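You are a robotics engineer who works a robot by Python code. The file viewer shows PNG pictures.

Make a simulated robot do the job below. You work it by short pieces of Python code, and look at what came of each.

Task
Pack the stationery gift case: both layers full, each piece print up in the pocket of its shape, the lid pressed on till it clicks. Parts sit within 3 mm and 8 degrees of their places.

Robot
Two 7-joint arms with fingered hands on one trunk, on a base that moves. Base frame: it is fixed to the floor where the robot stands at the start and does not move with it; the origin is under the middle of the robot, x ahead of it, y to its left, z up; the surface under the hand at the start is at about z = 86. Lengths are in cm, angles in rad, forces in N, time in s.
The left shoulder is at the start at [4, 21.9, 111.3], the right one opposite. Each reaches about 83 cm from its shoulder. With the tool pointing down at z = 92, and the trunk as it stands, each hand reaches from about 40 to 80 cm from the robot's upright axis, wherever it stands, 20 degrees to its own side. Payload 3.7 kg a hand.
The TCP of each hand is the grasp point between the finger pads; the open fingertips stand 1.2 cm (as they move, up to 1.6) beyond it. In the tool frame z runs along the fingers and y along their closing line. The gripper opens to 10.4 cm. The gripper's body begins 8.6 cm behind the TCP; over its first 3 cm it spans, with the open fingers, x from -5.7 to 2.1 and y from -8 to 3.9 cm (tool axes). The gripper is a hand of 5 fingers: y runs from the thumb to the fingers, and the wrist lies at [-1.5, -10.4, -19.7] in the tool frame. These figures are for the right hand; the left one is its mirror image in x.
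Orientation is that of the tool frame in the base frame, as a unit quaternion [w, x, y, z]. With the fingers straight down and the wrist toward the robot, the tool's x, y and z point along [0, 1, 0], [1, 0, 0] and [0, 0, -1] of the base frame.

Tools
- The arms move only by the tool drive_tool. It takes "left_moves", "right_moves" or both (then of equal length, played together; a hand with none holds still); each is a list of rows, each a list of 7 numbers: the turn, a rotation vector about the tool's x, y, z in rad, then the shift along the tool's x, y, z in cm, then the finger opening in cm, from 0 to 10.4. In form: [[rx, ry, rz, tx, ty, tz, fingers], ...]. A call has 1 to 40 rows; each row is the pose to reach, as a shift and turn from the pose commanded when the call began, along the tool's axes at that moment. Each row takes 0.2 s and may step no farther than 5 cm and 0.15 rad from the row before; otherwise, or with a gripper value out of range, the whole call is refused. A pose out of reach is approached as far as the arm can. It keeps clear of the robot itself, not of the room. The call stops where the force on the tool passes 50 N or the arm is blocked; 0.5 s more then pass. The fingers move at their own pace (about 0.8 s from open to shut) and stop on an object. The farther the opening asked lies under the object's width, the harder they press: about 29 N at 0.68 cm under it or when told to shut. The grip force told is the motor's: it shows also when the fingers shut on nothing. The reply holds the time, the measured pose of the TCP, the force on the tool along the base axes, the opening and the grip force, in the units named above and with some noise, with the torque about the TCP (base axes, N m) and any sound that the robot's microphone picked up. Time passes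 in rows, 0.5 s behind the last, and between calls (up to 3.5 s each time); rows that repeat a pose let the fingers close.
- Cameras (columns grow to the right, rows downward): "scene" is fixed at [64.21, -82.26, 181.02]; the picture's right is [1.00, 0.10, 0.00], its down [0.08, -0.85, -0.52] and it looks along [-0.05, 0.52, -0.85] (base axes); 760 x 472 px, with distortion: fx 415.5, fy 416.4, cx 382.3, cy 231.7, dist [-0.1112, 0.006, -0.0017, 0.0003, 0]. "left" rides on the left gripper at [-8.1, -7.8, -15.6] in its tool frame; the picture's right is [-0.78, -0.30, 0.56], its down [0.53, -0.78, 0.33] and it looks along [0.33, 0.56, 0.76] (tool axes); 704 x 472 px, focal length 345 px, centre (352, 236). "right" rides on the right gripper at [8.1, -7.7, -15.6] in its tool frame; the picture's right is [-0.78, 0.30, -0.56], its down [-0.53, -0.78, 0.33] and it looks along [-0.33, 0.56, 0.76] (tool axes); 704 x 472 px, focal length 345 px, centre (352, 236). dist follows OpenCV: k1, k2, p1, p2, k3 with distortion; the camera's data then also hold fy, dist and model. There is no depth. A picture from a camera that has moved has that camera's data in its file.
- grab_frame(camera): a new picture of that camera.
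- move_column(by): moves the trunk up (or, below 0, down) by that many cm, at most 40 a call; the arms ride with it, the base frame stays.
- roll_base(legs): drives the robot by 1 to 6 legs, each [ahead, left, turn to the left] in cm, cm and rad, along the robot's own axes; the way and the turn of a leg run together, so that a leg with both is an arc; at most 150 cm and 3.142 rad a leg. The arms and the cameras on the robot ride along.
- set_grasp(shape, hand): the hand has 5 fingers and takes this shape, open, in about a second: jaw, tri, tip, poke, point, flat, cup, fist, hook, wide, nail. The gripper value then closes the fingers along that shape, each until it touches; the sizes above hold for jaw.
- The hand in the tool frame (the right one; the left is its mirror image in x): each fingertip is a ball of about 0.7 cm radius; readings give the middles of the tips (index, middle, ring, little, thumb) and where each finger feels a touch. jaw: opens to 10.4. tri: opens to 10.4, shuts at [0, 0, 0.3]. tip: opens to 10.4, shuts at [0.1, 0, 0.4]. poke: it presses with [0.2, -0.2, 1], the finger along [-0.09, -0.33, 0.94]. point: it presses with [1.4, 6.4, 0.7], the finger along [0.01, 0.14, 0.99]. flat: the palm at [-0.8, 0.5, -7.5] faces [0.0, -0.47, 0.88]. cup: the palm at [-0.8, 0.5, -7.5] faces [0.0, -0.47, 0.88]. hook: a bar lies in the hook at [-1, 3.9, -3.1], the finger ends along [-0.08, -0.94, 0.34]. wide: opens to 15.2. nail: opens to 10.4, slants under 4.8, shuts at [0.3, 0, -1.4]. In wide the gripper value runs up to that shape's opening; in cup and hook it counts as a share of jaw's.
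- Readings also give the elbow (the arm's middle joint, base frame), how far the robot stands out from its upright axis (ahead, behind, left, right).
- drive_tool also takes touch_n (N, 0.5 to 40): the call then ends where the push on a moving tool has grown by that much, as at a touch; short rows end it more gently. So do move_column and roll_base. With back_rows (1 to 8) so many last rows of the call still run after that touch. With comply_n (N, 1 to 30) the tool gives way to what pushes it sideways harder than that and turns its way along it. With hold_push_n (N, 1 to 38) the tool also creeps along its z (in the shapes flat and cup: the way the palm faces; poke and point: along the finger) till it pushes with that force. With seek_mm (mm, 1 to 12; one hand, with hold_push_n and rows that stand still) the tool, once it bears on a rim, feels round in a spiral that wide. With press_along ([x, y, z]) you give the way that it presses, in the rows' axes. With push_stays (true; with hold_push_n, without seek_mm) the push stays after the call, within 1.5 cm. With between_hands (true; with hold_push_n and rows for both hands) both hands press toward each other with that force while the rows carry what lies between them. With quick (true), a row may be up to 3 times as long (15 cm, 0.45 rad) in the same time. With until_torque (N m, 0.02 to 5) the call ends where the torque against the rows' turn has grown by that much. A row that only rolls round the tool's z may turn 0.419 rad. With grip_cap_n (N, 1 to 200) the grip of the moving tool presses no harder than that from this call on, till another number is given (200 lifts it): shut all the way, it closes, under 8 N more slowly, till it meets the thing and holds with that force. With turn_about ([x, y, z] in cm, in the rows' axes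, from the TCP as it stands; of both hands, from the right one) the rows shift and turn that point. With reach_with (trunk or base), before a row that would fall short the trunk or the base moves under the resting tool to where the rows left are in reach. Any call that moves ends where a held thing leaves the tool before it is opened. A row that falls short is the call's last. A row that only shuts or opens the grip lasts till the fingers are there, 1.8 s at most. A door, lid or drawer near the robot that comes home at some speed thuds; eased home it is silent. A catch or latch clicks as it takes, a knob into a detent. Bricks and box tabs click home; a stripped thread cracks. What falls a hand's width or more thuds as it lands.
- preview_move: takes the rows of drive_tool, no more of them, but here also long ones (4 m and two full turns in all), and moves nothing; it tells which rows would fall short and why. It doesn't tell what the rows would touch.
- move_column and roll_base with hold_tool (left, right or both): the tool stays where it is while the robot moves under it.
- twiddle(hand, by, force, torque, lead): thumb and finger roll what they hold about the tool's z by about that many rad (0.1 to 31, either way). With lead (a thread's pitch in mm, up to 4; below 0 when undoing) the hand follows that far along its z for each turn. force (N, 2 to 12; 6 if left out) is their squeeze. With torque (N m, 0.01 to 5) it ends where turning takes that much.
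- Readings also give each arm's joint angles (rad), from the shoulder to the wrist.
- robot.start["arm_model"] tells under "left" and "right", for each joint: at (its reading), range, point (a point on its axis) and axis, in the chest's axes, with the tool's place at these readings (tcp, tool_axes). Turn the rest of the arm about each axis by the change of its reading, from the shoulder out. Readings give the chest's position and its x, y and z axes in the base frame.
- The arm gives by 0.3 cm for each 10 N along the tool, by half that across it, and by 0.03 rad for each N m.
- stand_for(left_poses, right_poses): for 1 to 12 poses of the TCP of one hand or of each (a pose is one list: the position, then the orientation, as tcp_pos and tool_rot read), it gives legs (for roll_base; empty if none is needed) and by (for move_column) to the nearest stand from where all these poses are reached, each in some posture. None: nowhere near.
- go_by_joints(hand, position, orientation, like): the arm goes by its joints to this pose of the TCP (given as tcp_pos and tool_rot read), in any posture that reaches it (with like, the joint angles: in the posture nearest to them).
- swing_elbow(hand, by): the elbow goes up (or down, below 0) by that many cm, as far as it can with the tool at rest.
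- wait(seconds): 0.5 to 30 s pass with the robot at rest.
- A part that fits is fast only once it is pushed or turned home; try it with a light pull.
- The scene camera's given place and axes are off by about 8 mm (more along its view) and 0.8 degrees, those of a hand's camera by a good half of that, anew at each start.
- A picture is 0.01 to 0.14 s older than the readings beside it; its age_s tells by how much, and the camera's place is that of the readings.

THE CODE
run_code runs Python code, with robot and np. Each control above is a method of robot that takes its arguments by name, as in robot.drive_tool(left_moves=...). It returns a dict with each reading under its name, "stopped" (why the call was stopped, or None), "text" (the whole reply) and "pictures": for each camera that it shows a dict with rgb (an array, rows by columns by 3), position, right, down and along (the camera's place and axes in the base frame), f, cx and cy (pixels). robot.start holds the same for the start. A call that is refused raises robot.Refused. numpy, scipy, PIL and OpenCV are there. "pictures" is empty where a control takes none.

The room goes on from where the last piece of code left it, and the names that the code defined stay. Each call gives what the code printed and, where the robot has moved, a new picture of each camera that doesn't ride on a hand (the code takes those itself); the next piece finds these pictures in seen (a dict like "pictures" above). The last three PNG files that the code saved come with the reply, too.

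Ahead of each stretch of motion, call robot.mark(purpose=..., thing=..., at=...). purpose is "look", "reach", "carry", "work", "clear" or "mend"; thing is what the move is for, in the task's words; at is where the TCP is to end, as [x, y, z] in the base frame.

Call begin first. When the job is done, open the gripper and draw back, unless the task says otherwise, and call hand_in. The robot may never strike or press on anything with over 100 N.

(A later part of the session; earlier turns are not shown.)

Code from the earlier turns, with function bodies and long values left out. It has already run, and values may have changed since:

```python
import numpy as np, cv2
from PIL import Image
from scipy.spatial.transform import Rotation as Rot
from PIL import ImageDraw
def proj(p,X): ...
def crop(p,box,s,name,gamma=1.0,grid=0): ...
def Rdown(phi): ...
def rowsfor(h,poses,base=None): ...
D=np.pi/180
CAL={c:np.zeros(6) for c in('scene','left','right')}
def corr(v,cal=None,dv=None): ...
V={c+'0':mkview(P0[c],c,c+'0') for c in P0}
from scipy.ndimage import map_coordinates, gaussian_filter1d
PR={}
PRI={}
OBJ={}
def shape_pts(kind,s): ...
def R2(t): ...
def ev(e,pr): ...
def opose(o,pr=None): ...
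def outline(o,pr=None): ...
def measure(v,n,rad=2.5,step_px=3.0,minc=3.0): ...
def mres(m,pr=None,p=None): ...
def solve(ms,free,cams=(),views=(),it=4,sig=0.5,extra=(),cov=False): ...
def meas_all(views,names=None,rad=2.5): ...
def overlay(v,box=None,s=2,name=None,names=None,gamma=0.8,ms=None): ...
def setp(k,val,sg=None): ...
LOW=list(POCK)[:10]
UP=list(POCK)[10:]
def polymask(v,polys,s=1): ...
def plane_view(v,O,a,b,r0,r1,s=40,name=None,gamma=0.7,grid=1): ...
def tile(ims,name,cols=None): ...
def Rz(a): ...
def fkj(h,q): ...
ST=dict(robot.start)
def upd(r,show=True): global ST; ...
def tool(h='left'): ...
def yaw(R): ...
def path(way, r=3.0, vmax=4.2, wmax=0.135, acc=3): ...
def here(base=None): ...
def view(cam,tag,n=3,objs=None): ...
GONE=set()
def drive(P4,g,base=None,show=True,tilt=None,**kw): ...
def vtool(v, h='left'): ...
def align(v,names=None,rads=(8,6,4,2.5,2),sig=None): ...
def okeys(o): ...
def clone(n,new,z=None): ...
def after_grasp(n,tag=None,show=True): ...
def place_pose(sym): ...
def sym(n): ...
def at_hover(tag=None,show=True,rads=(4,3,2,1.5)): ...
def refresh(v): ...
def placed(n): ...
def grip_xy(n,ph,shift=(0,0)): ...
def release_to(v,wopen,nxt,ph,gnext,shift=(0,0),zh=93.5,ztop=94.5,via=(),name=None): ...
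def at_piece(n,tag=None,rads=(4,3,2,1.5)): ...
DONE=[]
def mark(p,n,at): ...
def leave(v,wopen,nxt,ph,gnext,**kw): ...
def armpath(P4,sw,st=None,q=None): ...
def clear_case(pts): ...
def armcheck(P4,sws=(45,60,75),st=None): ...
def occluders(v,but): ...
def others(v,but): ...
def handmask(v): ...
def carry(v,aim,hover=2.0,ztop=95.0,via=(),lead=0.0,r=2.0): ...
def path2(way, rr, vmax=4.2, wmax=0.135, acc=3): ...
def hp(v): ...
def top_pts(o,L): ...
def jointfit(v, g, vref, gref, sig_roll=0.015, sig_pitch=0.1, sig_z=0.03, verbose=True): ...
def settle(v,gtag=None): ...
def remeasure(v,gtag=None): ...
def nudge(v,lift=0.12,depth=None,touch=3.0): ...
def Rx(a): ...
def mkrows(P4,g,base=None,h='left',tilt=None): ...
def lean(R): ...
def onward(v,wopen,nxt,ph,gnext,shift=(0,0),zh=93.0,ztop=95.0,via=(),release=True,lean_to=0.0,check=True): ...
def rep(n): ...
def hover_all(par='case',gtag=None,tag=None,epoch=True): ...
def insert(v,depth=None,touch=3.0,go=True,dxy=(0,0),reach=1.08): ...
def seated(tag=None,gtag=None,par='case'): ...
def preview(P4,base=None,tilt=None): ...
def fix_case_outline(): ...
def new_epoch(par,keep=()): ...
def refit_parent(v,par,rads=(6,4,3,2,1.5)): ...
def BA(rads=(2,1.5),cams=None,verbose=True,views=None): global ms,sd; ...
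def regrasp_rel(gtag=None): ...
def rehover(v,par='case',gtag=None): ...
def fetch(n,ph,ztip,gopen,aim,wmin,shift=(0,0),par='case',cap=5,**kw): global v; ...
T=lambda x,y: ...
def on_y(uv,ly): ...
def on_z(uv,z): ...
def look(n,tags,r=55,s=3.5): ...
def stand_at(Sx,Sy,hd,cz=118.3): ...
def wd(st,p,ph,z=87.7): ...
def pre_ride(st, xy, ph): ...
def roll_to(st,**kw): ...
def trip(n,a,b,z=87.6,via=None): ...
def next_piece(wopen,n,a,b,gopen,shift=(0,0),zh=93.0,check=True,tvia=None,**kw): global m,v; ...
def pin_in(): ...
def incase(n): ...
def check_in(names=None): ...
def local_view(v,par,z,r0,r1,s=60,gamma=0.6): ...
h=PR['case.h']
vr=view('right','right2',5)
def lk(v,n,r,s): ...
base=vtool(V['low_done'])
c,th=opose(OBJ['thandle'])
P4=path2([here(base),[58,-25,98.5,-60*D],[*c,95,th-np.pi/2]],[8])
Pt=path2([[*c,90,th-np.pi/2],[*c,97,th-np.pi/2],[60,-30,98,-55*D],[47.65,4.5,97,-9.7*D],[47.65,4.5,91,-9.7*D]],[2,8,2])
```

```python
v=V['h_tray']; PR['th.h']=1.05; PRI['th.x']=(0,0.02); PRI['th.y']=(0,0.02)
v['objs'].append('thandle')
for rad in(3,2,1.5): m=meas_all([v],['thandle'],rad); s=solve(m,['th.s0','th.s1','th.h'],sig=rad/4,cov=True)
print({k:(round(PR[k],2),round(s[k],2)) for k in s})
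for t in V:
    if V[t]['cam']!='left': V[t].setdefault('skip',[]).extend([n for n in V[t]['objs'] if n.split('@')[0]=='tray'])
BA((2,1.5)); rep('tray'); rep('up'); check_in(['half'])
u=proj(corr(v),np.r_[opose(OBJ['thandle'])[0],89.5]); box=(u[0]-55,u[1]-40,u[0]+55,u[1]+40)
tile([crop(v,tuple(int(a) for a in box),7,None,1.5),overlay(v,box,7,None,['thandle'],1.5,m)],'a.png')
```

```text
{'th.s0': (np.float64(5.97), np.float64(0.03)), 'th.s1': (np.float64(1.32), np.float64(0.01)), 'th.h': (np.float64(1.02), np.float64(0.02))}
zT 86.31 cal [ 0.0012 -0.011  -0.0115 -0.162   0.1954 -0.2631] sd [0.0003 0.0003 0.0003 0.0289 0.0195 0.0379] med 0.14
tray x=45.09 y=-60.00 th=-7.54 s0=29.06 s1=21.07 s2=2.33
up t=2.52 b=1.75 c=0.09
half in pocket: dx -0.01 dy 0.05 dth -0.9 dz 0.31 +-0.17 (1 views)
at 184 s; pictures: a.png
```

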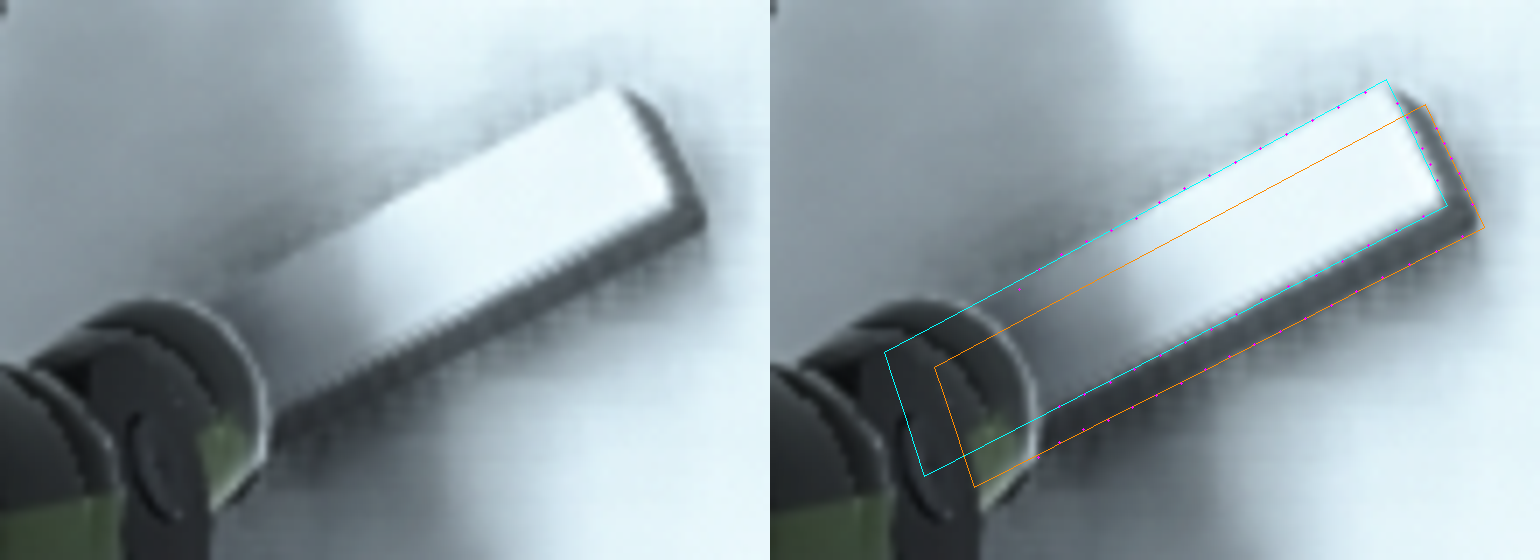

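```python
v=V['h_tray']; base=vtool(v); h=here(base); c,th=opose(OBJ['thandle']); ph=th-np.pi/2; z=PR['zT']+PR['up.t']+1.02
P4=path([h,[*c,z+2.2,ph],[*c,z,ph]],r=1.5,vmax=2.6); P4=np.vstack([P4,P4[-1],P4[-1]]); g=[2.8]*(len(P4)-1)+[0]
mark('reach','upper tray',P4[-1]); drive(P4,g,base,grip_cap_n=7.5); print(P4[-1],ST['left_fingertips'])
v=view('left','g_tray',5); handmask(v); new_epoch('tray',keep=('g_tray',)); v['objs']=[k for k in v['objs'] if k!='thandle']; refit_parent(v,'tray',rads=(4,3,2,1.5)); print(vtool(v)[0]); overlay(v,None,1.6,'a.png',gamma=1.2)
```

```text
t=187.2 stop=None tcp=[ 45.17 -59.98  89.83] yaw=-97.6 F=[0.2, 0.5, 0.7] w=1.21 gf=7.1 elbow=[49.88, -20.95, 104.54] {'left_mean force': [-0.06, 0.1, 0.12], 'left_touch': [[-0.79, 0.63, 0.41], [0.88, 0.62, 0.46], None, None, [0.05, -0.81, 0.22]], "left joints allow a turn about the tool's z of": [1.745, -2.269]}
[ 45.0930821  -60.00034735  89.84330599  -1.70237039] [[-0.89, 1.13, 0.29], [0.9, 1.14, 0.37], [2.51, -0.67, -5.96], [3.53, -0.73, -6.59], [-0.01, -1.38, 0.21]]
tray moved [-0.06  0.08  0.25] dv [ 0.001 -0.    -0.001 -0.    -0.    -0.   ]
[ 44.97921485 -60.04328345  89.81540773]
at 187 s; pictures: scene, a.png
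```

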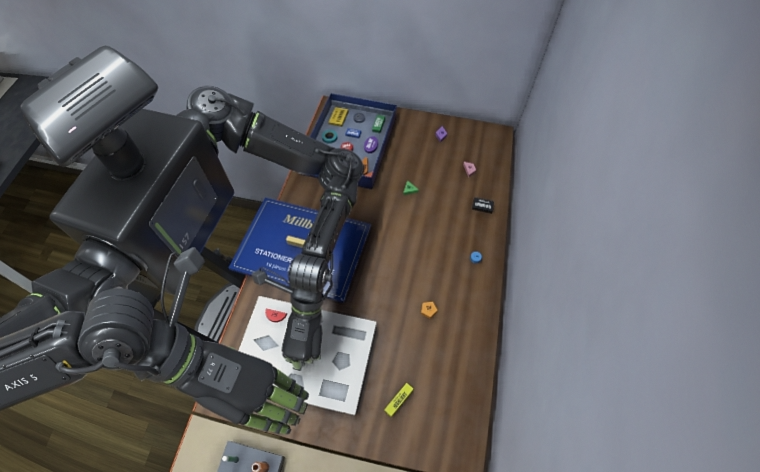

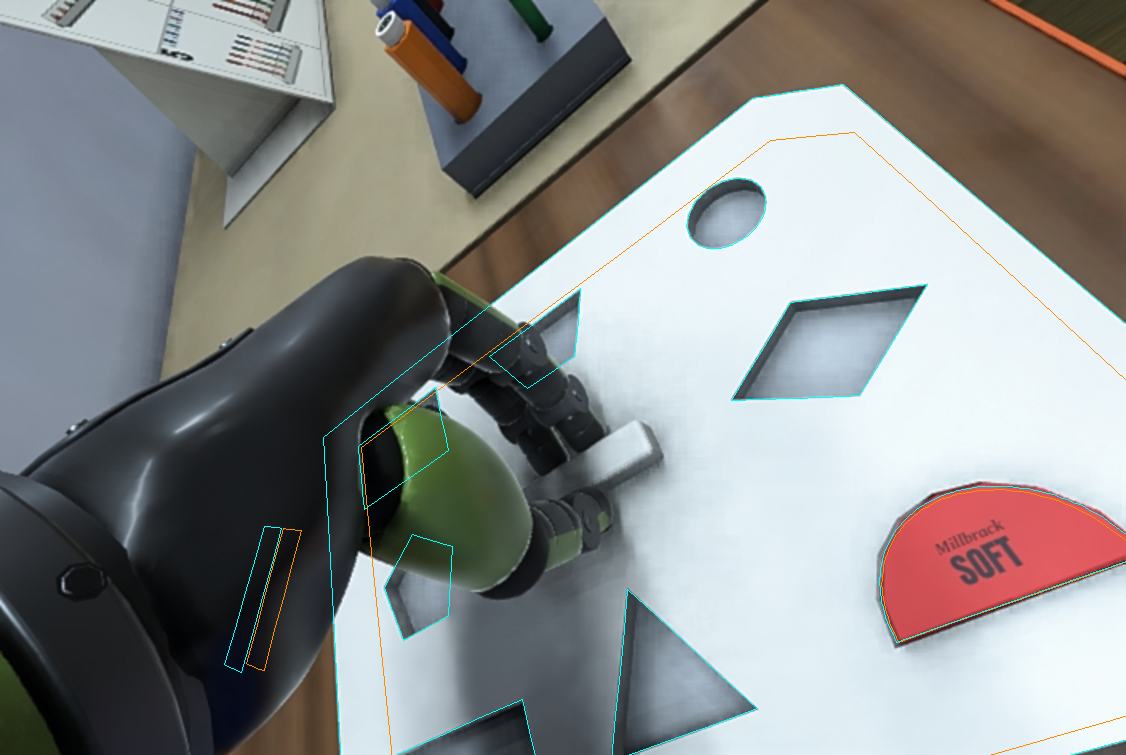

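```python
def held_pose(v,vref,names,rads=(6,4,2.5,1.5),init=None):
    # pose of the camera against the model of a carried part, which stays where it was grasped
    w=dict(v); w.update(position=vref['position'],R0=vref['R0'],dv=(vref['dv'] if init is None else init).copy(),objs=list(names),tag=v['tag']+'_rel',sig=np.array([.1]*3+[2]*3)); w.pop('skip',None)
    for rad in rads: m=meas_all([w],names,rad); solve(m,[],views=[w],sig=rad/4)
    r=np.concatenate([mres(x) for x in m]); return w,m,np.sqrt(np.mean(r**2))
def part_in_tool(w,par,z):
    p,R=vtool(w); X=np.array([PR[par+'.x'],PR[par+'.y'],z]); return R.T@(X-p),R.T@Rz(PR[par+'.th'])
TRAYOBJ=['tray','in_half']+['p_'+n for n in UP if n!='half']
ZTR=PR['zT']+PR['up.t']
rel0=part_in_tool(V['g_tray'],'tray',ZTR); print(rel0[0].round(2),(Rot.from_matrix(Rdown(-np.pi/2)@rel0[1]).as_rotvec()/D).round(2))
base=vtool(V['g_tray']); h=here(base)
P4=np.array([[h[0],h[1],h[2]+dz,h[3]] for dz in(0,0.3,0.8,1.5,2.1,2.4,2.4,2.4)])
mark('carry','upper tray',[47.65,4.5,91.2]); drive(P4,0,base,grip_cap_n=14); print(ST['left_torque'],ST['left_fingertips'])
v=view('left','l_tray',3); handmask(v); del V['l_tray']; w,m,rms=held_pose(v,V['g_tray'],TRAYOBJ); rel=part_in_tool(w,'tray',ZTR); print(rms,rel[0].round(2),(Rot.from_matrix(Rdown(-np.pi/2)@rel[1]).as_rotvec()/D).round(2))
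vs=view('scene','tmp',4); del V['tmp']; crop(vs,(200,270,420,430),4,'a.png',0.7)
```

```text
[ 0.03 -0.13  0.99] [-0.24  0.19  0.25]
t=188.9 stop=None tcp=[ 45.22 -59.95  92.33] yaw=-98.1 F=[1.2, -0.3, -2.1] w=1.07 gf=14.1 elbow=[49.93, -21.15, 105.65] {'left_mean force': [0.42, -0.38, -1.0], 'left_touch': [[-0.75, 0.66, 0.44], [0.9, 0.6, 0.29], None, None, [-0.08, -0.71, 0.2]], "left joints allow a turn about the tool's z of": [1.92, -2.443]}
[-0.04, -0.06, -0.01] [[-0.89, 1.13, 0.29], [0.86, 1.01, 0.26], [2.55, -0.53, -6.45], [3.66, -0.53, -7.07], [0.05, -1.36, 0.21]]
0.2871016301368481 [ 0.08 -0.12  1.  ] [-0.38 -2.29  0.86]
at 189 s; pictures: scene, a.png
```

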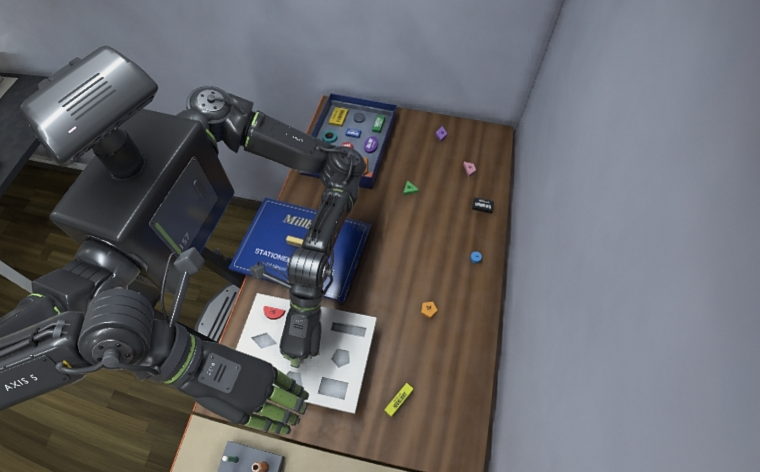

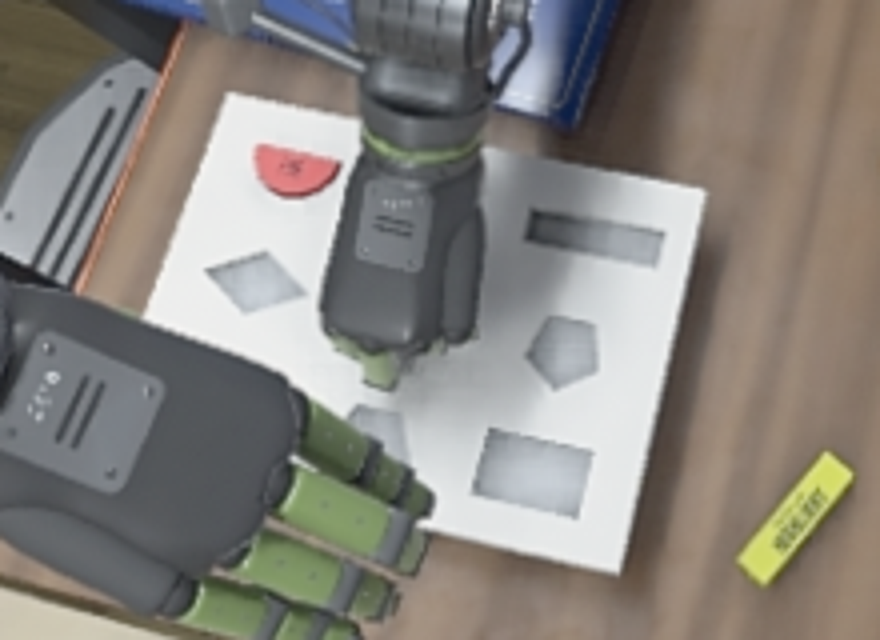

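```python
def tool_for(rel,X,Rp): 
    R=Rp@rel[1].T; return np.array(X)-R@rel[0],R
def rows_full(poses,g,base): return [[float(x) for x in r] for r in rowsfor('left',[(p,R,g) for p,R in poses],base)]
def case_centre(): return np.array([PR['case.x'],PR['case.y']])+R2(PR['case.th'])@[-0.125,0.22]
base=vtool(v); p,R=base; X0=p+R@rel[0]; R0=R@rel[1]; th0=np.arctan2(R0[1,0],R0[0,0]); tilt0=Rot.from_matrix(Rz(-th0)@R0).as_rotvec()
cc=case_centre(); th1=PR['case.th']+np.pi/2; ZR=PR['zT']+5.3
P4=path2([[*X0,th0],[X0[0]+1,X0[1],96.3,th0],[58,-28,96.6,th0+50*D],[*cc,96.2,th1],[*cc,95.0,th1]],[2,8,1],vmax=3.6,wmax=0.11,acc=4)
poses=[tool_for(rel,q[:3],Rz(q[3])@Rot.from_rotvec(tilt0*max(0,1-(i+1)/4)).as_matrix()) for i,q in enumerate(P4)]
print(len(P4),cc,th1/D,poses[-1][0]); rows=rows_full(poses,0,base)
t=robot.preview_move(left_moves=rows)['text']; print(t[:200])
if t.startswith('every'):
    upd(robot.drive_tool(left_moves=rows)); print(ST['left_joint angles'])
    v=view('left','c_tray',5); handmask(v); del V['c_tray']; vc=v; w,m,rms=held_pose(v,V['g_tray'],TRAYOBJ,init=w['dv']); rel=part_in_tool(w,'tray',ZTR); print(rms,rel[0].round(2),(Rot.from_matrix(Rdown(-np.pi/2)@rel[1]).as_rotvec()/D).round(2))
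    overlay(v,None,1.8,'a.png',['case','tri','trap','leads','disc','diamond'],gamma=0.8)
    vs=view('scene','tmp',8); del V['tmp']; crop(vs,(270,60,420,210),6,'b.png',0.7)
```

```text
25 [47.75130752  4.52060286] 80.43123450107872 [47.87074559  4.45848724 96.00267757]
every row is in reach
left fingertips at the last pose, as now bent (base frame): [[48.6, 3.5, 95.5], [48.8, 5.2, 95.5], [47.6, 7.3, 102.3], [47.9, 8.5, 102.8], [46.3, 4.7, 95.7]]
t=194.9 stop=None tcp=[47.48  4.48 96.  ] yaw=-10.2 F=[0.3, -0.1, -0.9] w=0.92 gf=13.7 elbow=[11.56, 10.24, 128.48] {'left_touch': [[-0.82, 0.51, 0.36], [0.9, 0.6, 0.35], None, None, [0.0, -0.8, 0.31]], "left joints allow a turn about the tool's z of": [2.618, 0.0]}
[0.991, 2.253, -1.426, 2.19, 1.805, -0.473, -0.108]
0.5447265708995143 [ 0.08 -0.06  1.03] [ 1.26 -2.73 -1.1 ]
at 195 s; pictures: scene, a.png, b.png
```

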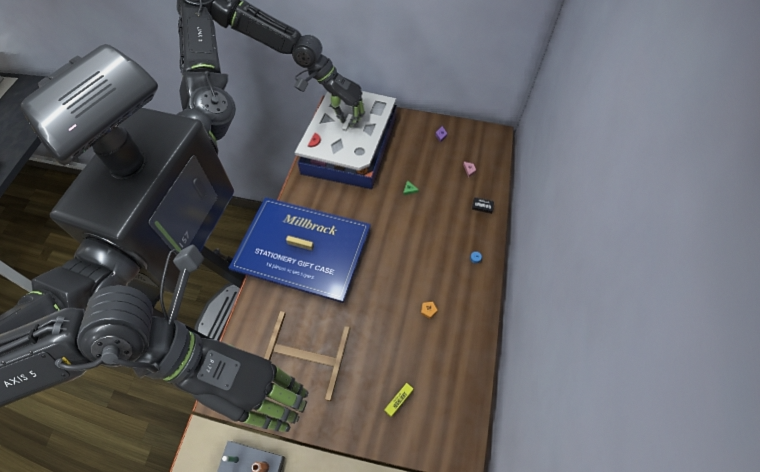

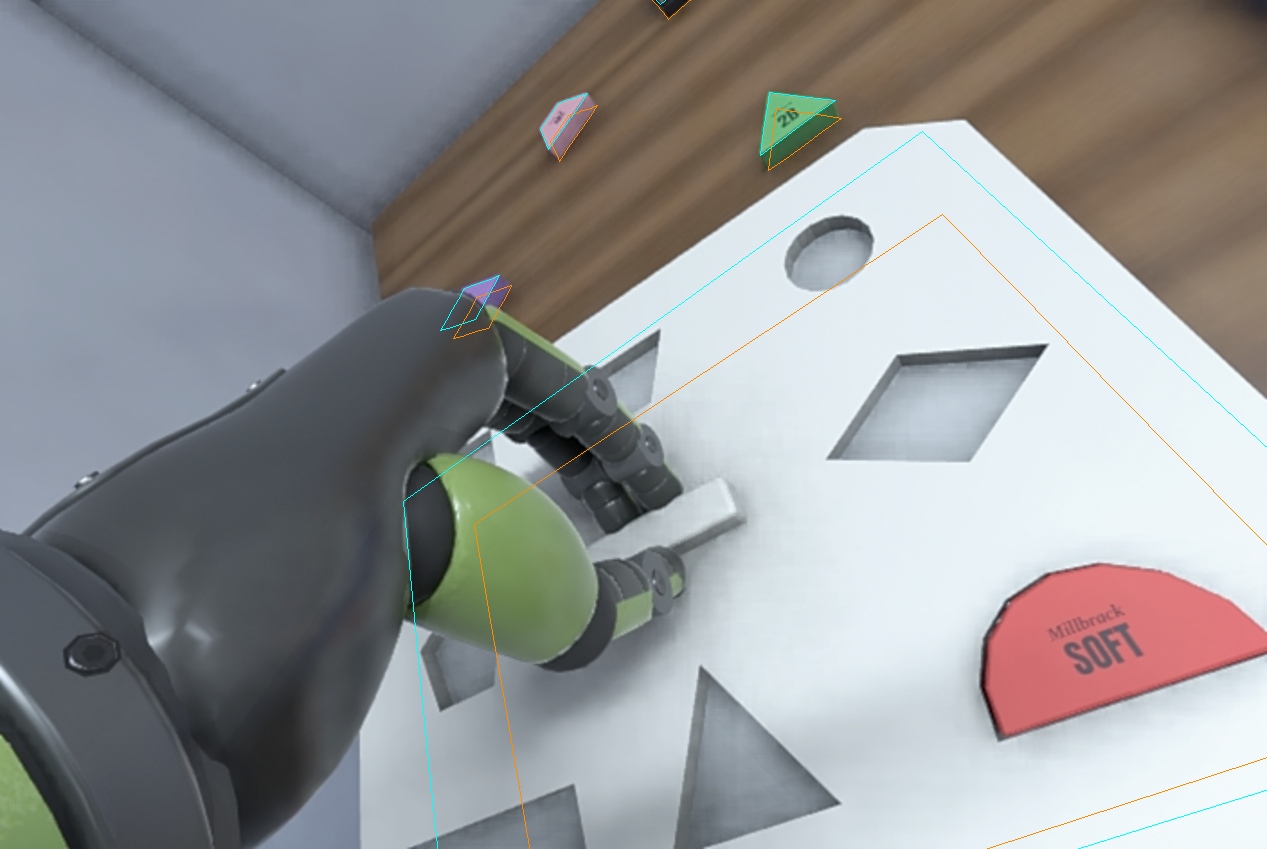

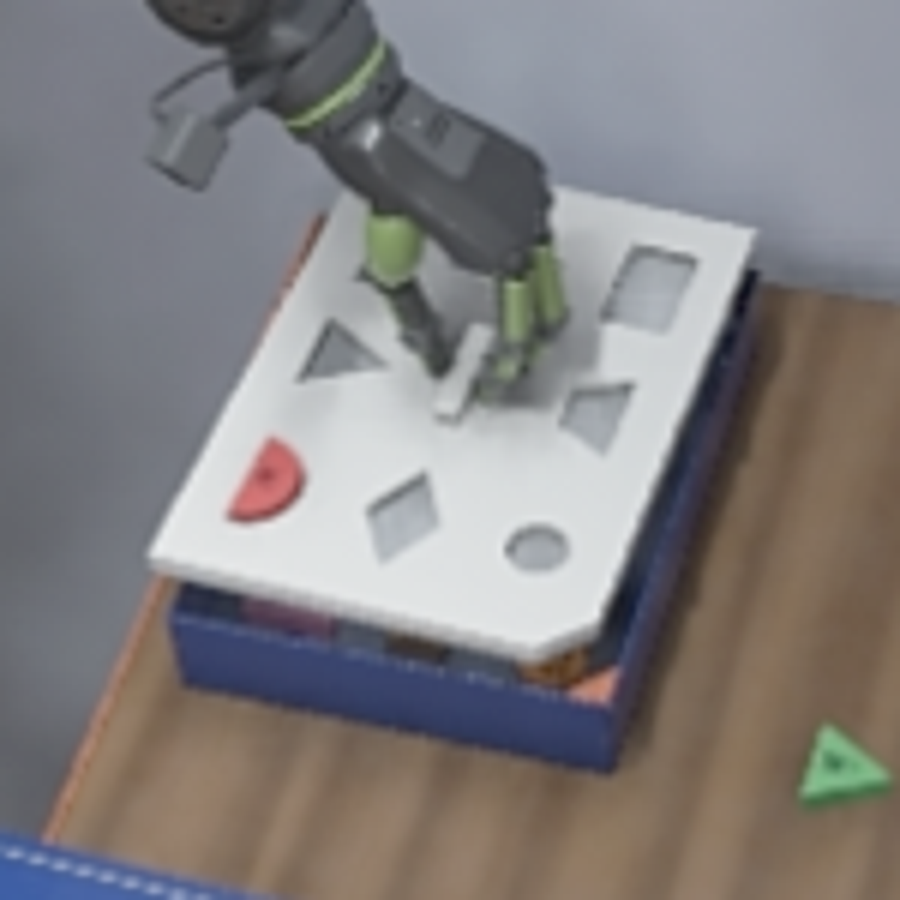

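```python
_hm2=handmask
def handmask(v):
    _hm2(v)
    if v['st']['left_shape'] in('tri','jaw'):
        p,R=vtool(v); c=corr(v); ft=np.array(v['st']['left_fingertips'])
        for i,kn in((0,[-1.0,3.6,-3.5]),(1,[1.0,4.2,-3.5])):
            for t in np.linspace(0,1.3,12):
                X=p+R@(ft[i]+(np.array(kn)-ft[i])*t); u=proj(c,X); d=(X-c['position'])@c['along']; cv2.circle(v['mask'],(int(u[0]),int(u[1])),int(345*1.0/d+3),1,-1)
TRAYOBJ=['tray']+['p_'+n for n in UP if n!='half']
def tray_state(v,w0,marks=('tri','trap','leads','diamond','disc')):
    handmask(v); w,m,rms=held_pose(v,V['g_tray'],TRAYOBJ,init=w0['dv'],rads=(5,3,2,1.5)); rel=part_in_tool(w,'tray',ZTR)
    v['objs']=list(marks); v['dv']=np.zeros(6); P,zt,zb=outline(OBJ['tray']); U=proj(corr(w),np.c_[P,np.full(len(P),zt)]); mk=v['mask'].copy(); hull=cv2.convexHull(np.clip(U,-3000,3000).astype(np.int32)); cv2.fillPoly(mk,[hull],1); cv2.polylines(mk,[hull],True,1,7); m0=v['mask']; v['mask']=mk
    occ=globals()['occluders']; globals()['occluders']=lambda a,b:[]
    ms_=align(v,list(marks),rads=(3,2,1.5)); globals()['occluders']=occ; v['mask']=m0
    p,R=vtool(v); X=p+R@rel[0]; Rp=R@rel[1]; th=np.arctan2(Rp[1,0],Rp[0,0]); Rc=Rz(PR['case.th'])
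    print('rms %.2f'%rms,'in hand',rel[0].round(2),(Rot.from_matrix(Rdown(-np.pi/2)@rel[1]).as_rotvec()/D).round(2),'dv',v['dv'].round(3),'marks',[(x['n'],len(x['u'])) for x in ms_])
    print('tray vs case: xy',(Rc[:2,:2].T@(X[:2]-case_centre())).round(2),'top above rim %.2f'%(X[2]-ZR),'rot (case axes)',(Rc.T@Rot.from_matrix(Rp@Rz(PR['case.th']+np.pi/2).T).as_rotvec()/D).round(2))
    return w,rel,X,Rp
w,rel,X,Rp=tray_state(vc,w)
def scene_cmp(vs,X,Rp,s=7,box=(290,75,410,195)):
    im=crop(vs,box,s,None,0.7); d=ImageDraw.Draw(im); c=corr(vs); T=lambda u:(u-np.array(box[:2])+.5)*s
    L=shape_pts('tray',[PR['tray.s0'],PR['tray.s1'],PR['tray.s2']])
    def poly(W,col): W=np.vstack([a+(b-a)*np.linspace(0,1,6)[:,None] for a,b in zip(W,np.roll(W,-1,0))]); d.line([tuple(a) for a in T(proj(c,W))],fill=col)
    for dz,col in((0,(255,0,0)),(-1.05,(255,150,0))): poly(np.c_[L,np.full(len(L),dz)]@Rp.T+X,col)
    P,zt,zb=outline(OBJ['case'])
    for z in(ZR,zb): poly(np.c_[P,np.full(4,z)],(0,255,255))
    return im
scene_cmp(vs,X,Rp,9).save('a.png')
```

```text
rms 0.16 in hand [ 0.12 -0.11  1.05] [ 0.65 -2.65 -1.45] dv [-0.     0.001 -0.     0.017  0.009 -0.001] marks [('tri', 61), ('trap', 39), ('leads', 5), ('diamond', 12)]
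tray vs case: xy [-0.32  0.1 ] top above rim 3.16 rot (case axes) [ 0.48  0.76 -2.22]
at 195 s; pictures: a.png
```

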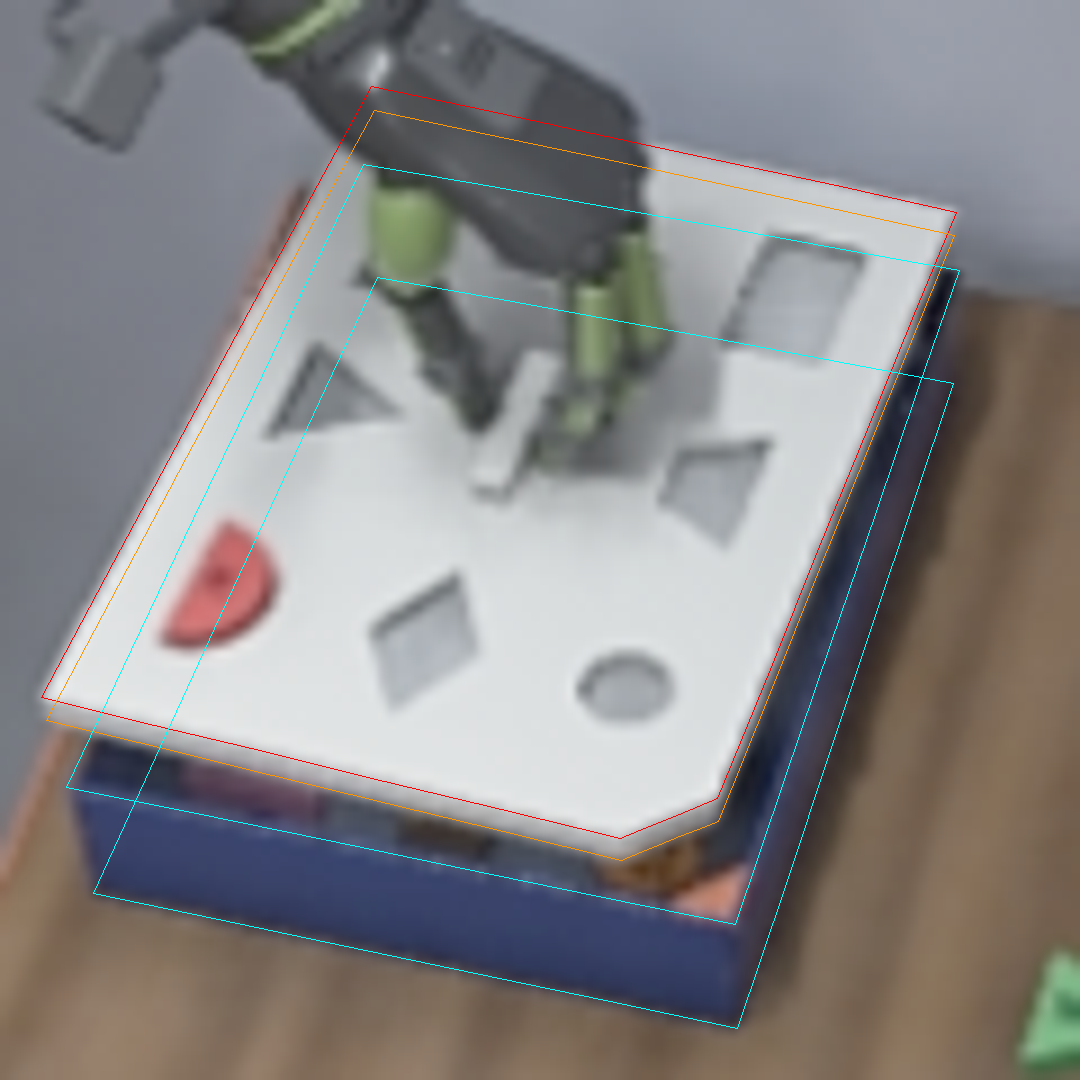

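```python
def case_centre(): return np.array([PR['case.x'],PR['case.y']])+R2(PR['case.th'])@[-0.10,0.20]
from scipy.spatial.transform import Slerp
def part_move(v,rel,X,Rp,steps,go=True,thoff=np.pi/2,**kw):
    # steps: (dx,dy,top above rim, fraction of the turn done[, extra tilt])
    Rt=Rz(PR['case.th']+thoff); sl=Slerp([0,1],Rot.from_matrix([Rp,Rt])); poses=[]
    for s in steps:
        dx,dy,z,f=s[:4]; tgt=case_centre()+R2(PR['case.th'])@[dx,dy]; Rn=sl(f).as_matrix()
        if len(s)>4: Rn=Rot.from_rotvec(Rz(PR['case.th'])@np.array(s[4])*D).as_matrix()@Rn
        poses.append(tool_for(rel,[*(X[:2]+(tgt-X[:2])*f),ZR+z],Rn))
    rows=rows_full(poses,0,vtool(v))
    if go: return upd(robot.drive_tool(left_moves=rows,**kw))
    print(robot.preview_move(left_moves=rows)['text'][:300])
steps=[(0,0,2.8,.4),(0,0,2.2,.8),(0,0,1.75,1),(0,0,1.45,1)]
part_move(vc,rel,X,Rp,steps+[(0,0,-1.5,1)],go=False)
part_move(vc,rel,X,Rp,steps)
vc=view('left','tmp',4); del V['tmp']; w,rel,X,Rp=tray_state(vc,w)
vs=view('scene','tmp',8); del V['tmp']; scene_cmp(vs,X,Rp,9).save('a.png')
```

```text
every row is in reach
left fingertips at the last pose, as now bent (base frame): [[48.8, 3.4, 90.9], [49.1, 5.1, 90.8], [47.9, 7.2, 97.6], [47.9, 8.4, 98.1], [46.6, 4.5, 91.0]]
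t=196.1 stop=None tcp=[47.99  4.27 94.07] yaw=-7.9 F=[-0.2, -0.4, -2.1] w=0.92 gf=14.3 elbow=[12.68, 10.53, 128.44] {'left_touch': [[-0.83, 0.57, 0.44], [0.9, 0.59, 0.43], None, None, [0.03, -0.81, 0.27]], "left joints allow a turn about the tool's z of": [0.0, 0.0]}
rms 0.19 in hand [ 0.12 -0.12  1.06] [ 0.72 -2.75 -1.43] dv [-0.001 -0.     0.     0.001  0.023  0.   ] marks [('tri', 66), ('trap', 41), ('diamond', 19)]
tray vs case: xy [ 0.09 -0.1 ] top above rim 1.46 rot (case axes) [-0.18  0.08  0.33]
at 196 s; pictures: scene, a.png
```

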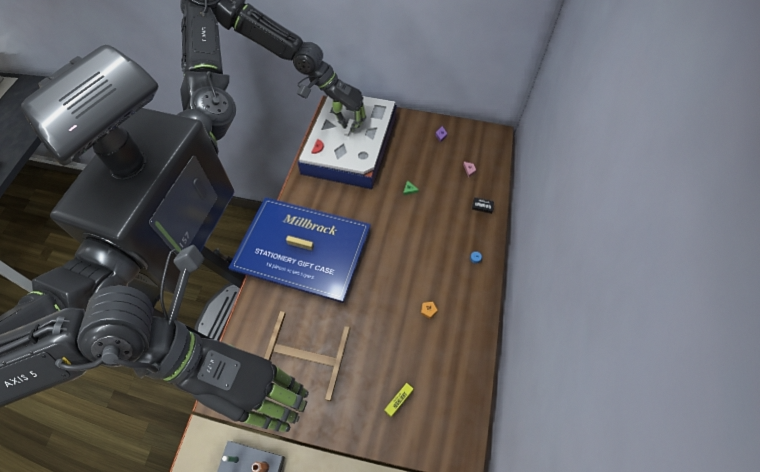

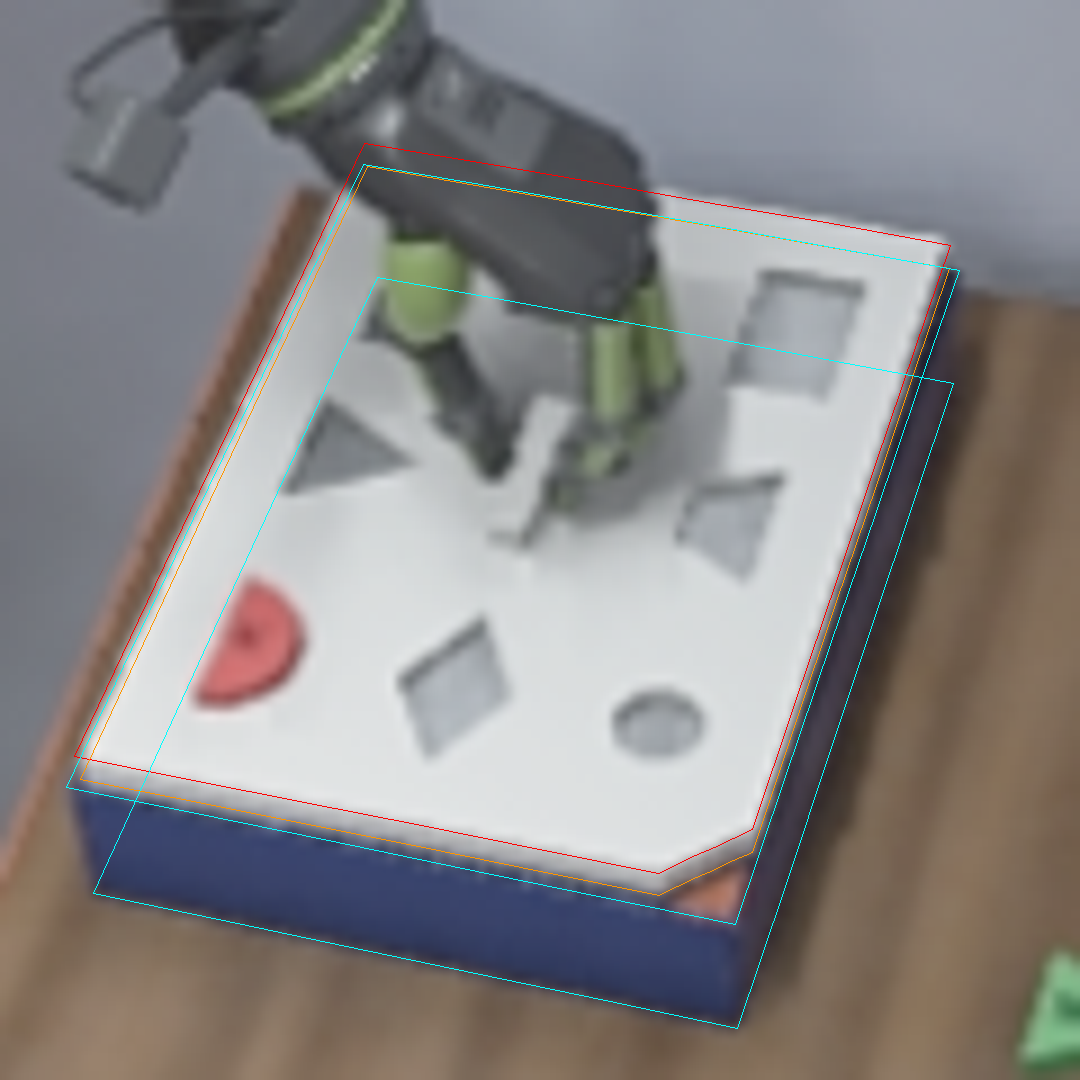

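```python
def scene_rel(vs,X,Rp,kind='tray'):
    th=np.arctan2(Rp[1,0],Rp[0,0]); vs['objs']=[]; polymask(vs,[[(325,70),(363,70),(367,120),(358,140),(340,140),(328,110)]])
    OBJ['sc_tray']=dict(kind='tray',s=['tray.s0','tray.s1','tray.s2'],x=0,y=0,th=0,par=(setp('sc.x',X[0],1),setp('sc.y',X[1],1),setp('sc.th',th,.1)),zt=X[2],zb=X[2]-1.05,maxn=40); GONE.add('sc_tray'); names=['sc_tray']
    for n in UP:
        if n=='half': continue
        OBJ['sc_'+n]=dict(OBJ['p_'+n],par=('sc.x','sc.y','sc.th'),zt=X[2],zb=X[2]-0.77); GONE.add('sc_'+n); names.append('sc_'+n)
    occ=globals()['occluders']; globals()['occluders']=lambda a,b:[]; vs['objs']=names; out=[]
    for nm in(names[:1],names[1:]):
        for rad in(2,1.5,1.2): m=meas_all([vs],nm,rad); solve(m,['sc.x','sc.y','sc.th'],sig=rad/4)
        out.append(np.array([PR['sc.x'],PR['sc.y'],PR['sc.th']]))
    globals()['occluders']=occ
    OBJ['sc_case']=dict(OBJ['case'],par=(setp('scc.x',PR['case.x'],1),setp('scc.y',PR['case.y'],1),setp('scc.th',PR['case.th'],.1))); GONE.add('sc_case'); vs['objs']=['sc_case']; globals()['occluders']=lambda a,b:[]
    for rad in(2,1.5):
        m=measure(vs,'sc_case',rad); k=m['lv']==1; m={a:(b[k] if isinstance(b,np.ndarray) else b) for a,b in m.items()}; solve([m],['scc.x','scc.y','scc.th'],sig=rad/4)
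    globals()['occluders']=occ
    Rc=R2(PR['case.th']); print('scene-model case',(Rc.T@[PR['scc.x']-PR['case.x'],PR['scc.y']-PR['case.y']]).round(2),'%.2f deg'%((PR['scc.th']-PR['case.th'])/D))
    for o in out: print('scene-model tray',(Rc.T@(o[:2]-X[:2])).round(2),'%.2f deg'%((o[2]-th)/D))
scene_rel(vs,X,Rp)
```

```text
scene-model case [-0.16 -0.07] 0.07 deg
scene-model tray [0.02 0.05] 0.59 deg
scene-model tray [-0.02  0.06] 0.49 deg
at 196 s; pictures: none, as the robot has not moved
```

```python
def strip(vs,a,b,up,r1=(-1.8,1.8),s=45):
    a=np.array(a); b=np.array(b); Ln=np.linalg.norm(b-a); return plane_view(vs,a,(b-a)/Ln,up,(-1.5,Ln+1.5),r1,s,None,0.8,grid=1)
Rc=Rz(PR['case.th']); C=np.r_[case_centre(),ZR]; Lc=lambda x,y,z:C+Rc@[x,y,z]
ims=[strip(vs,Lc(-10.85,-14.85,0),Lc(10.85,-14.85,0),[0,0,-1],(-2.5,1.5)),strip(vs,Lc(-10.85,-14.85,-5.3),Lc(10.85,-14.85,-5.3),[0,0,-1],(-1,1)),strip(vs,Lc(10.85,-14.85,0),Lc(10.85,14.85,0),Rc[:,0],(-2,2)),strip(vs,Lc(-10.85,14.85,1.46),Lc(10.85,14.85,1.46),-Rc[:,1],(-1.5,1.5))]
T=Image.new('RGB',(max(i.width for i in ims),sum(i.height+6 for i in ims))); y=0
for i in ims: T.paste(i,(0,y)); y+=i.height+6
T.save('a.png'); overlay(w,None,1.8,'b.png',TRAYOBJ,gamma=1.0)
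```

```text
at 196 s; pictures: a.png, b.png
```

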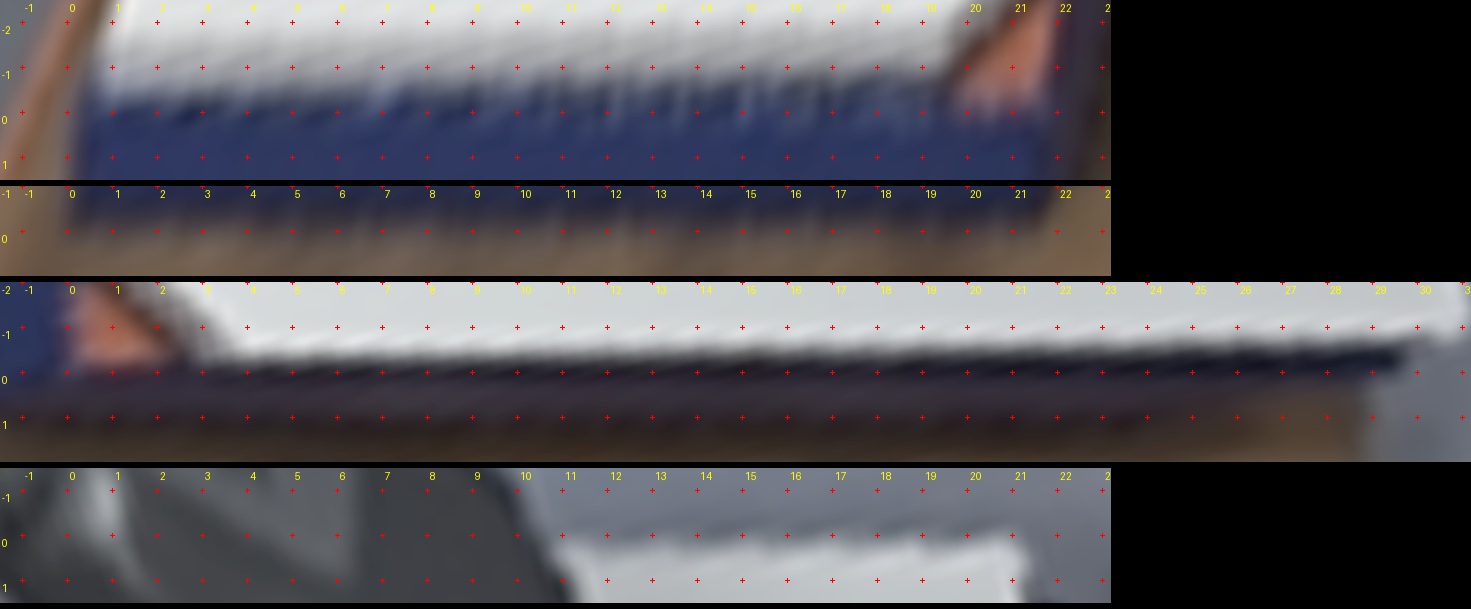

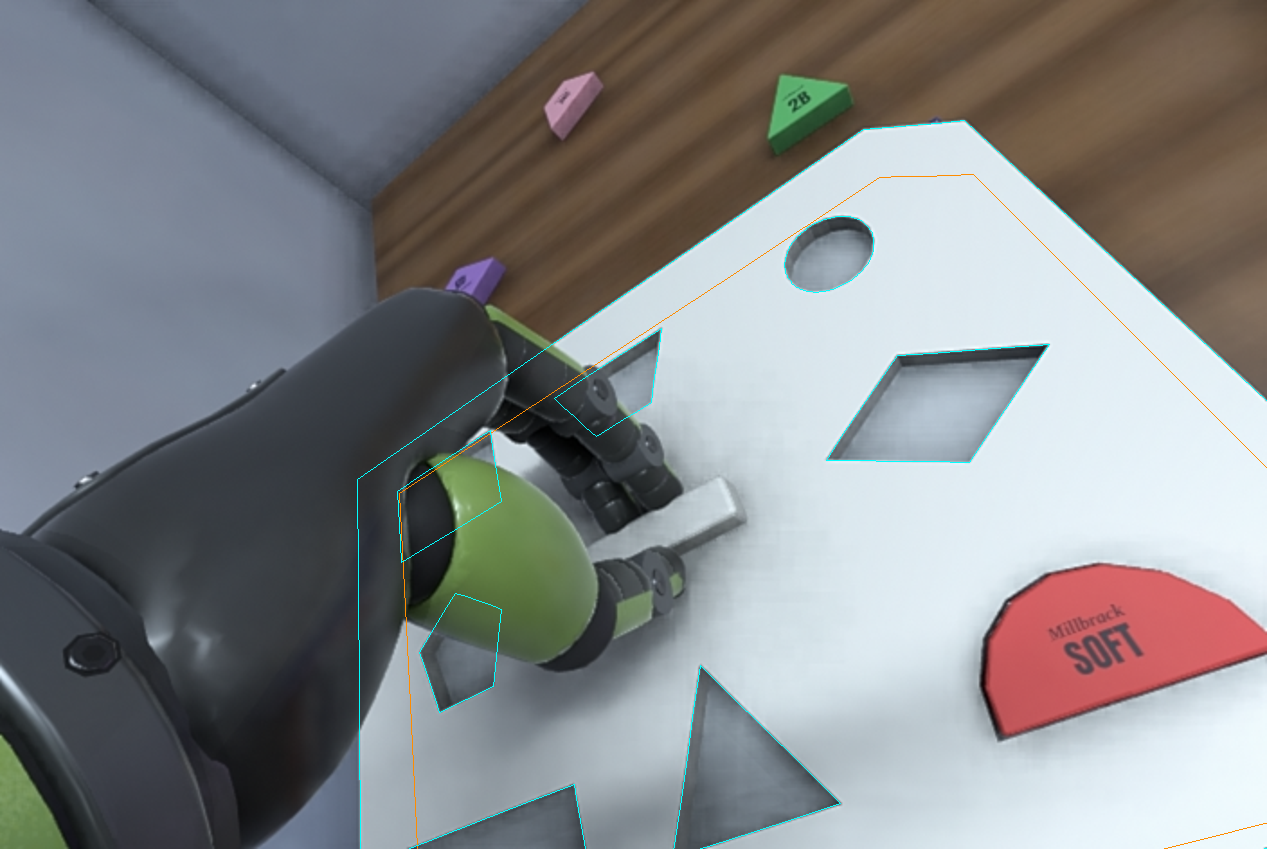

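```python
r1=robot.grab_frame(camera='left')['pictures']['left']; r2=robot.grab_frame(camera='scene')['pictures']['scene']; print(r1['age_s'],r2['age_s'],r1['position'],vc['position'],vc['spread'])
print(np.abs(r1['rgb'].astype(int)-vc['rgb']).mean(),np.abs(r2['rgb'].astype(int)-vs['rgb']).mean(),np.abs(seen['scene']['rgb'].astype(int)-vs['rgb'])[75:195,290:410].mean())
p,R=vtool(vc); print('tool yaw cam %.2f reading %.2f'%(yaw(R)/D,yaw(tool()[1])/D),'case',PR['case.th']/D,'tray',np.arctan2(Rp[1,0],Rp[0,0])/D)
q=np.array(ST['left_joint angles']); t_,R_,_,_=fkj('left',q); Rch=np.array(ST['chest axes']).T; print('fk yaw',yaw(Rch@R_)/D)
print({k:round(PR[k]/D,2) for k in PR if k.startswith('case') and k.endswith('.th')})
print({k:round(PR[k]/D,2) for k in PR if k.startswith('tray') and k.endswith('.th')})
# the tray on its stand, as the fixed camera saw it
for t in('scene0',):
    s0=dict(V[t]); s0.pop('skip'); k=[n for n in s0['objs'] if n.split('@')[0]=='tray'][0]; par=OBJ[k]['par']; keep={a:PR[a] for a in par}
    m=meas_all([s0],[k],1.5); solve(m,par); print({a:round(PR[a]-keep[a],3)/(D if a.endswith('th') else 1) for a in par}); PR.update(keep)
print(CAL['scene'])
```

```text
0.031 0.127 [ 39.1   -1.9  110.02] [ 39.1   -1.9  110.02] [0. 0. 0.]
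2.7406486742424243 0.6070770145703241 0.6096527777777778
tool yaw cam -7.80 reading -7.87 case -9.568765498921271 tray 80.76635201137138
fk yaw -7.856914263843858
{'case.th': np.float64(-9.57), 'case@1.th': np.float64(-10.42), 'case@2.th': np.float64(-9.84), 'case@3.th': np.float64(-9.55), 'case@4.th': np.float64(-9.5), 'case@5.th': np.float64(-9.5), 'case@6.th': np.float64(-9.59), 'case@7.th': np.float64(-9.52), 'case@8.th': np.float64(-9.52), 'case@10.th': np.float64(-9.51), 'case@11.th': np.float64(-9.66)}
{'tray.th': np.float64(-7.29), 'tray@9.th': np.float64(-7.56), 'tray@12.th': np.float64(-7.45), 'tray@13.th': -7.54}
{'tray@9.x': np.float64(0.024), 'tray@9.y': np.float64(0.016), 'tray@9.th': np.float64(-0.057295779513082325)}
[-0.00965822  0.01338517  0.00713278  0.0062977  -0.42702718 -0.54881744]
at 196 s; pictures: none, as the robot has not moved
```

```python
def edge_offsets(v,A,B,nw,n=14,rad=3,f0=0.05,f1=0.95):
    c=corr(v); out=[]; f32=v['rgb'].astype(np.float32)
    for f in np.linspace(f0,f1,n):
        Xs=A+(B-A)*f; u=proj(c,Xs); t=proj(c,Xs+(B-A)*0.01)-u; t/=np.linalg.norm(t); nn=np.array([t[1],-t[0]]); k=(proj(c,Xs+np.array(nw)*0.1)-u)@nn/0.1; nn*=np.sign(k)
        ts=np.arange(-rad,rad+.01,.1); prof=0
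        for a in np.linspace(-2.5,2.5,11):
            q=(u+nn*ts[:,None]+t*a).astype(np.float32); prof=prof+cv2.remap(f32,q[None,:,0],q[None,:,1],cv2.INTER_CUBIC)[0]
        g=np.linalg.norm(np.gradient(gaussian_filter1d(prof,3,axis=0),axis=0),axis=1); out.append(ts[g.argmax()]/abs(k))
    return np.round(out,2)
a,b=PR['tray.s0']/2,PR['tray.s1']/2; Tp=lambda x,y,z=0:X+Rp@[x,y,z]
print('tray +x side (near->far)',edge_offsets(vs,Tp(-a+2.5,-b),Tp(a,-b),Rp@[0,-1,0]))
print('tray -x side (near->far)',edge_offsets(vs,Tp(-a,b),Tp(5,b),Rp@[0,1,0],8))
print('tray -y bottom (left->right)',edge_offsets(vs,Tp(-a,b,-1.05),Tp(-a,-b+2.5,-1.05),Rp@[-1,0,0],10,2))
print('tray +y top (mid->right)',edge_offsets(vs,Tp(a,-0.5),Tp(a,-b),Rp@[1,0,0],6))
print('case -y bottom',edge_offsets(vs,Lc(-10.85,-14.85,-5.3),Lc(10.85,-14.85,-5.3),Rc@[0,-1,0],10))
print('case +x bottom',edge_offsets(vs,Lc(10.85,-14.85,-5.3),Lc(10.85,14.85,-5.3),Rc@[1,0,0],10,2))
s0=V['scene1']; k=[n for n in s0['objs'] if n.split('@')[0]=='case'][0]; P,zt,zb=outline(OBJ[k]); R1=Rz(PR[OBJ[k]['par'][2]])
print('scene1: case +x top',edge_offsets(s0,np.r_[P[0],zt],np.r_[P[1],zt],R1@[1,0,0],10,2)); print('scene1: case +x bottom',edge_offsets(s0,np.r_[P[0],zb],np.r_[P[1],zb],R1@[1,0,0],10,2))
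print('scene1: case -x top',edge_offsets(s0,np.r_[P[3],zt],np.r_[P[2],zt],R1@[-1,0,0],10,2)); print('scene1: case +y top',edge_offsets(s0,np.r_[P[2],zt],np.r_[P[1],zt],R1@[0,1,0],10,2)); print('scene1: -y bottom',edge_offsets(s0,np.r_[P[3],zb],np.r_[P[0],zb],R1@[0,-1,0],10,2))
overlay(vc,(490,45,560,90),12,'a.png',['case'],0.7)
```

```text
tray +x side (near->far) [ 0.11  0.11  0.11  0.09  0.09  0.03  0.03  0.03  0.    0.   -0.03 -0.06 -0.06 -0.16]
tray -x side (near->far) [-0.15 -0.15 -0.12 -0.09 -0.09 -0.06 -0.03 -0.03]
tray -y bottom (left->right) [ 0.18  0.17  0.14  0.1   0.   -0.03 -0.03 -0.07 -0.1  -0.14]
tray +y top (mid->right) [0.18 0.18 0.22 0.22 0.22 0.27]
case -y bottom [ 0.   -0.04  0.   -0.04 -0.04 -0.04 -0.04 -0.07 -0.07 -0.03]
case +x bottom [ 0.09 -0.21 -0.21 -0.15 -0.12 -0.19 -0.16 -0.19 -0.19 -0.23]
scene1: case +x top [-0.11 -0.11 -0.12 -0.12 -0.15 -0.12 -0.09 -0.12 -0.16 -0.03]
scene1: case +x bottom [ 0.15 -0.09 -0.15 -0.06 -0.12 -0.12 -0.16 -0.1  -0.19  0.46]
scene1: case -x top [-0.28 -0.19 -0.19  0.32 -0.29  0.16  0.17 -0.24 -0.2  -0.17]
scene1: case +y top [-0.09 -0.05  0.   -0.05 -0.09 -0.09 -0.13 -0.18 -0.09 -0.13]
scene1: -y bottom [0.11 0.14 0.11 0.11 0.07 0.11 0.07 0.03 0.07 0.07]
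at 196 s; pictures: a.png
```

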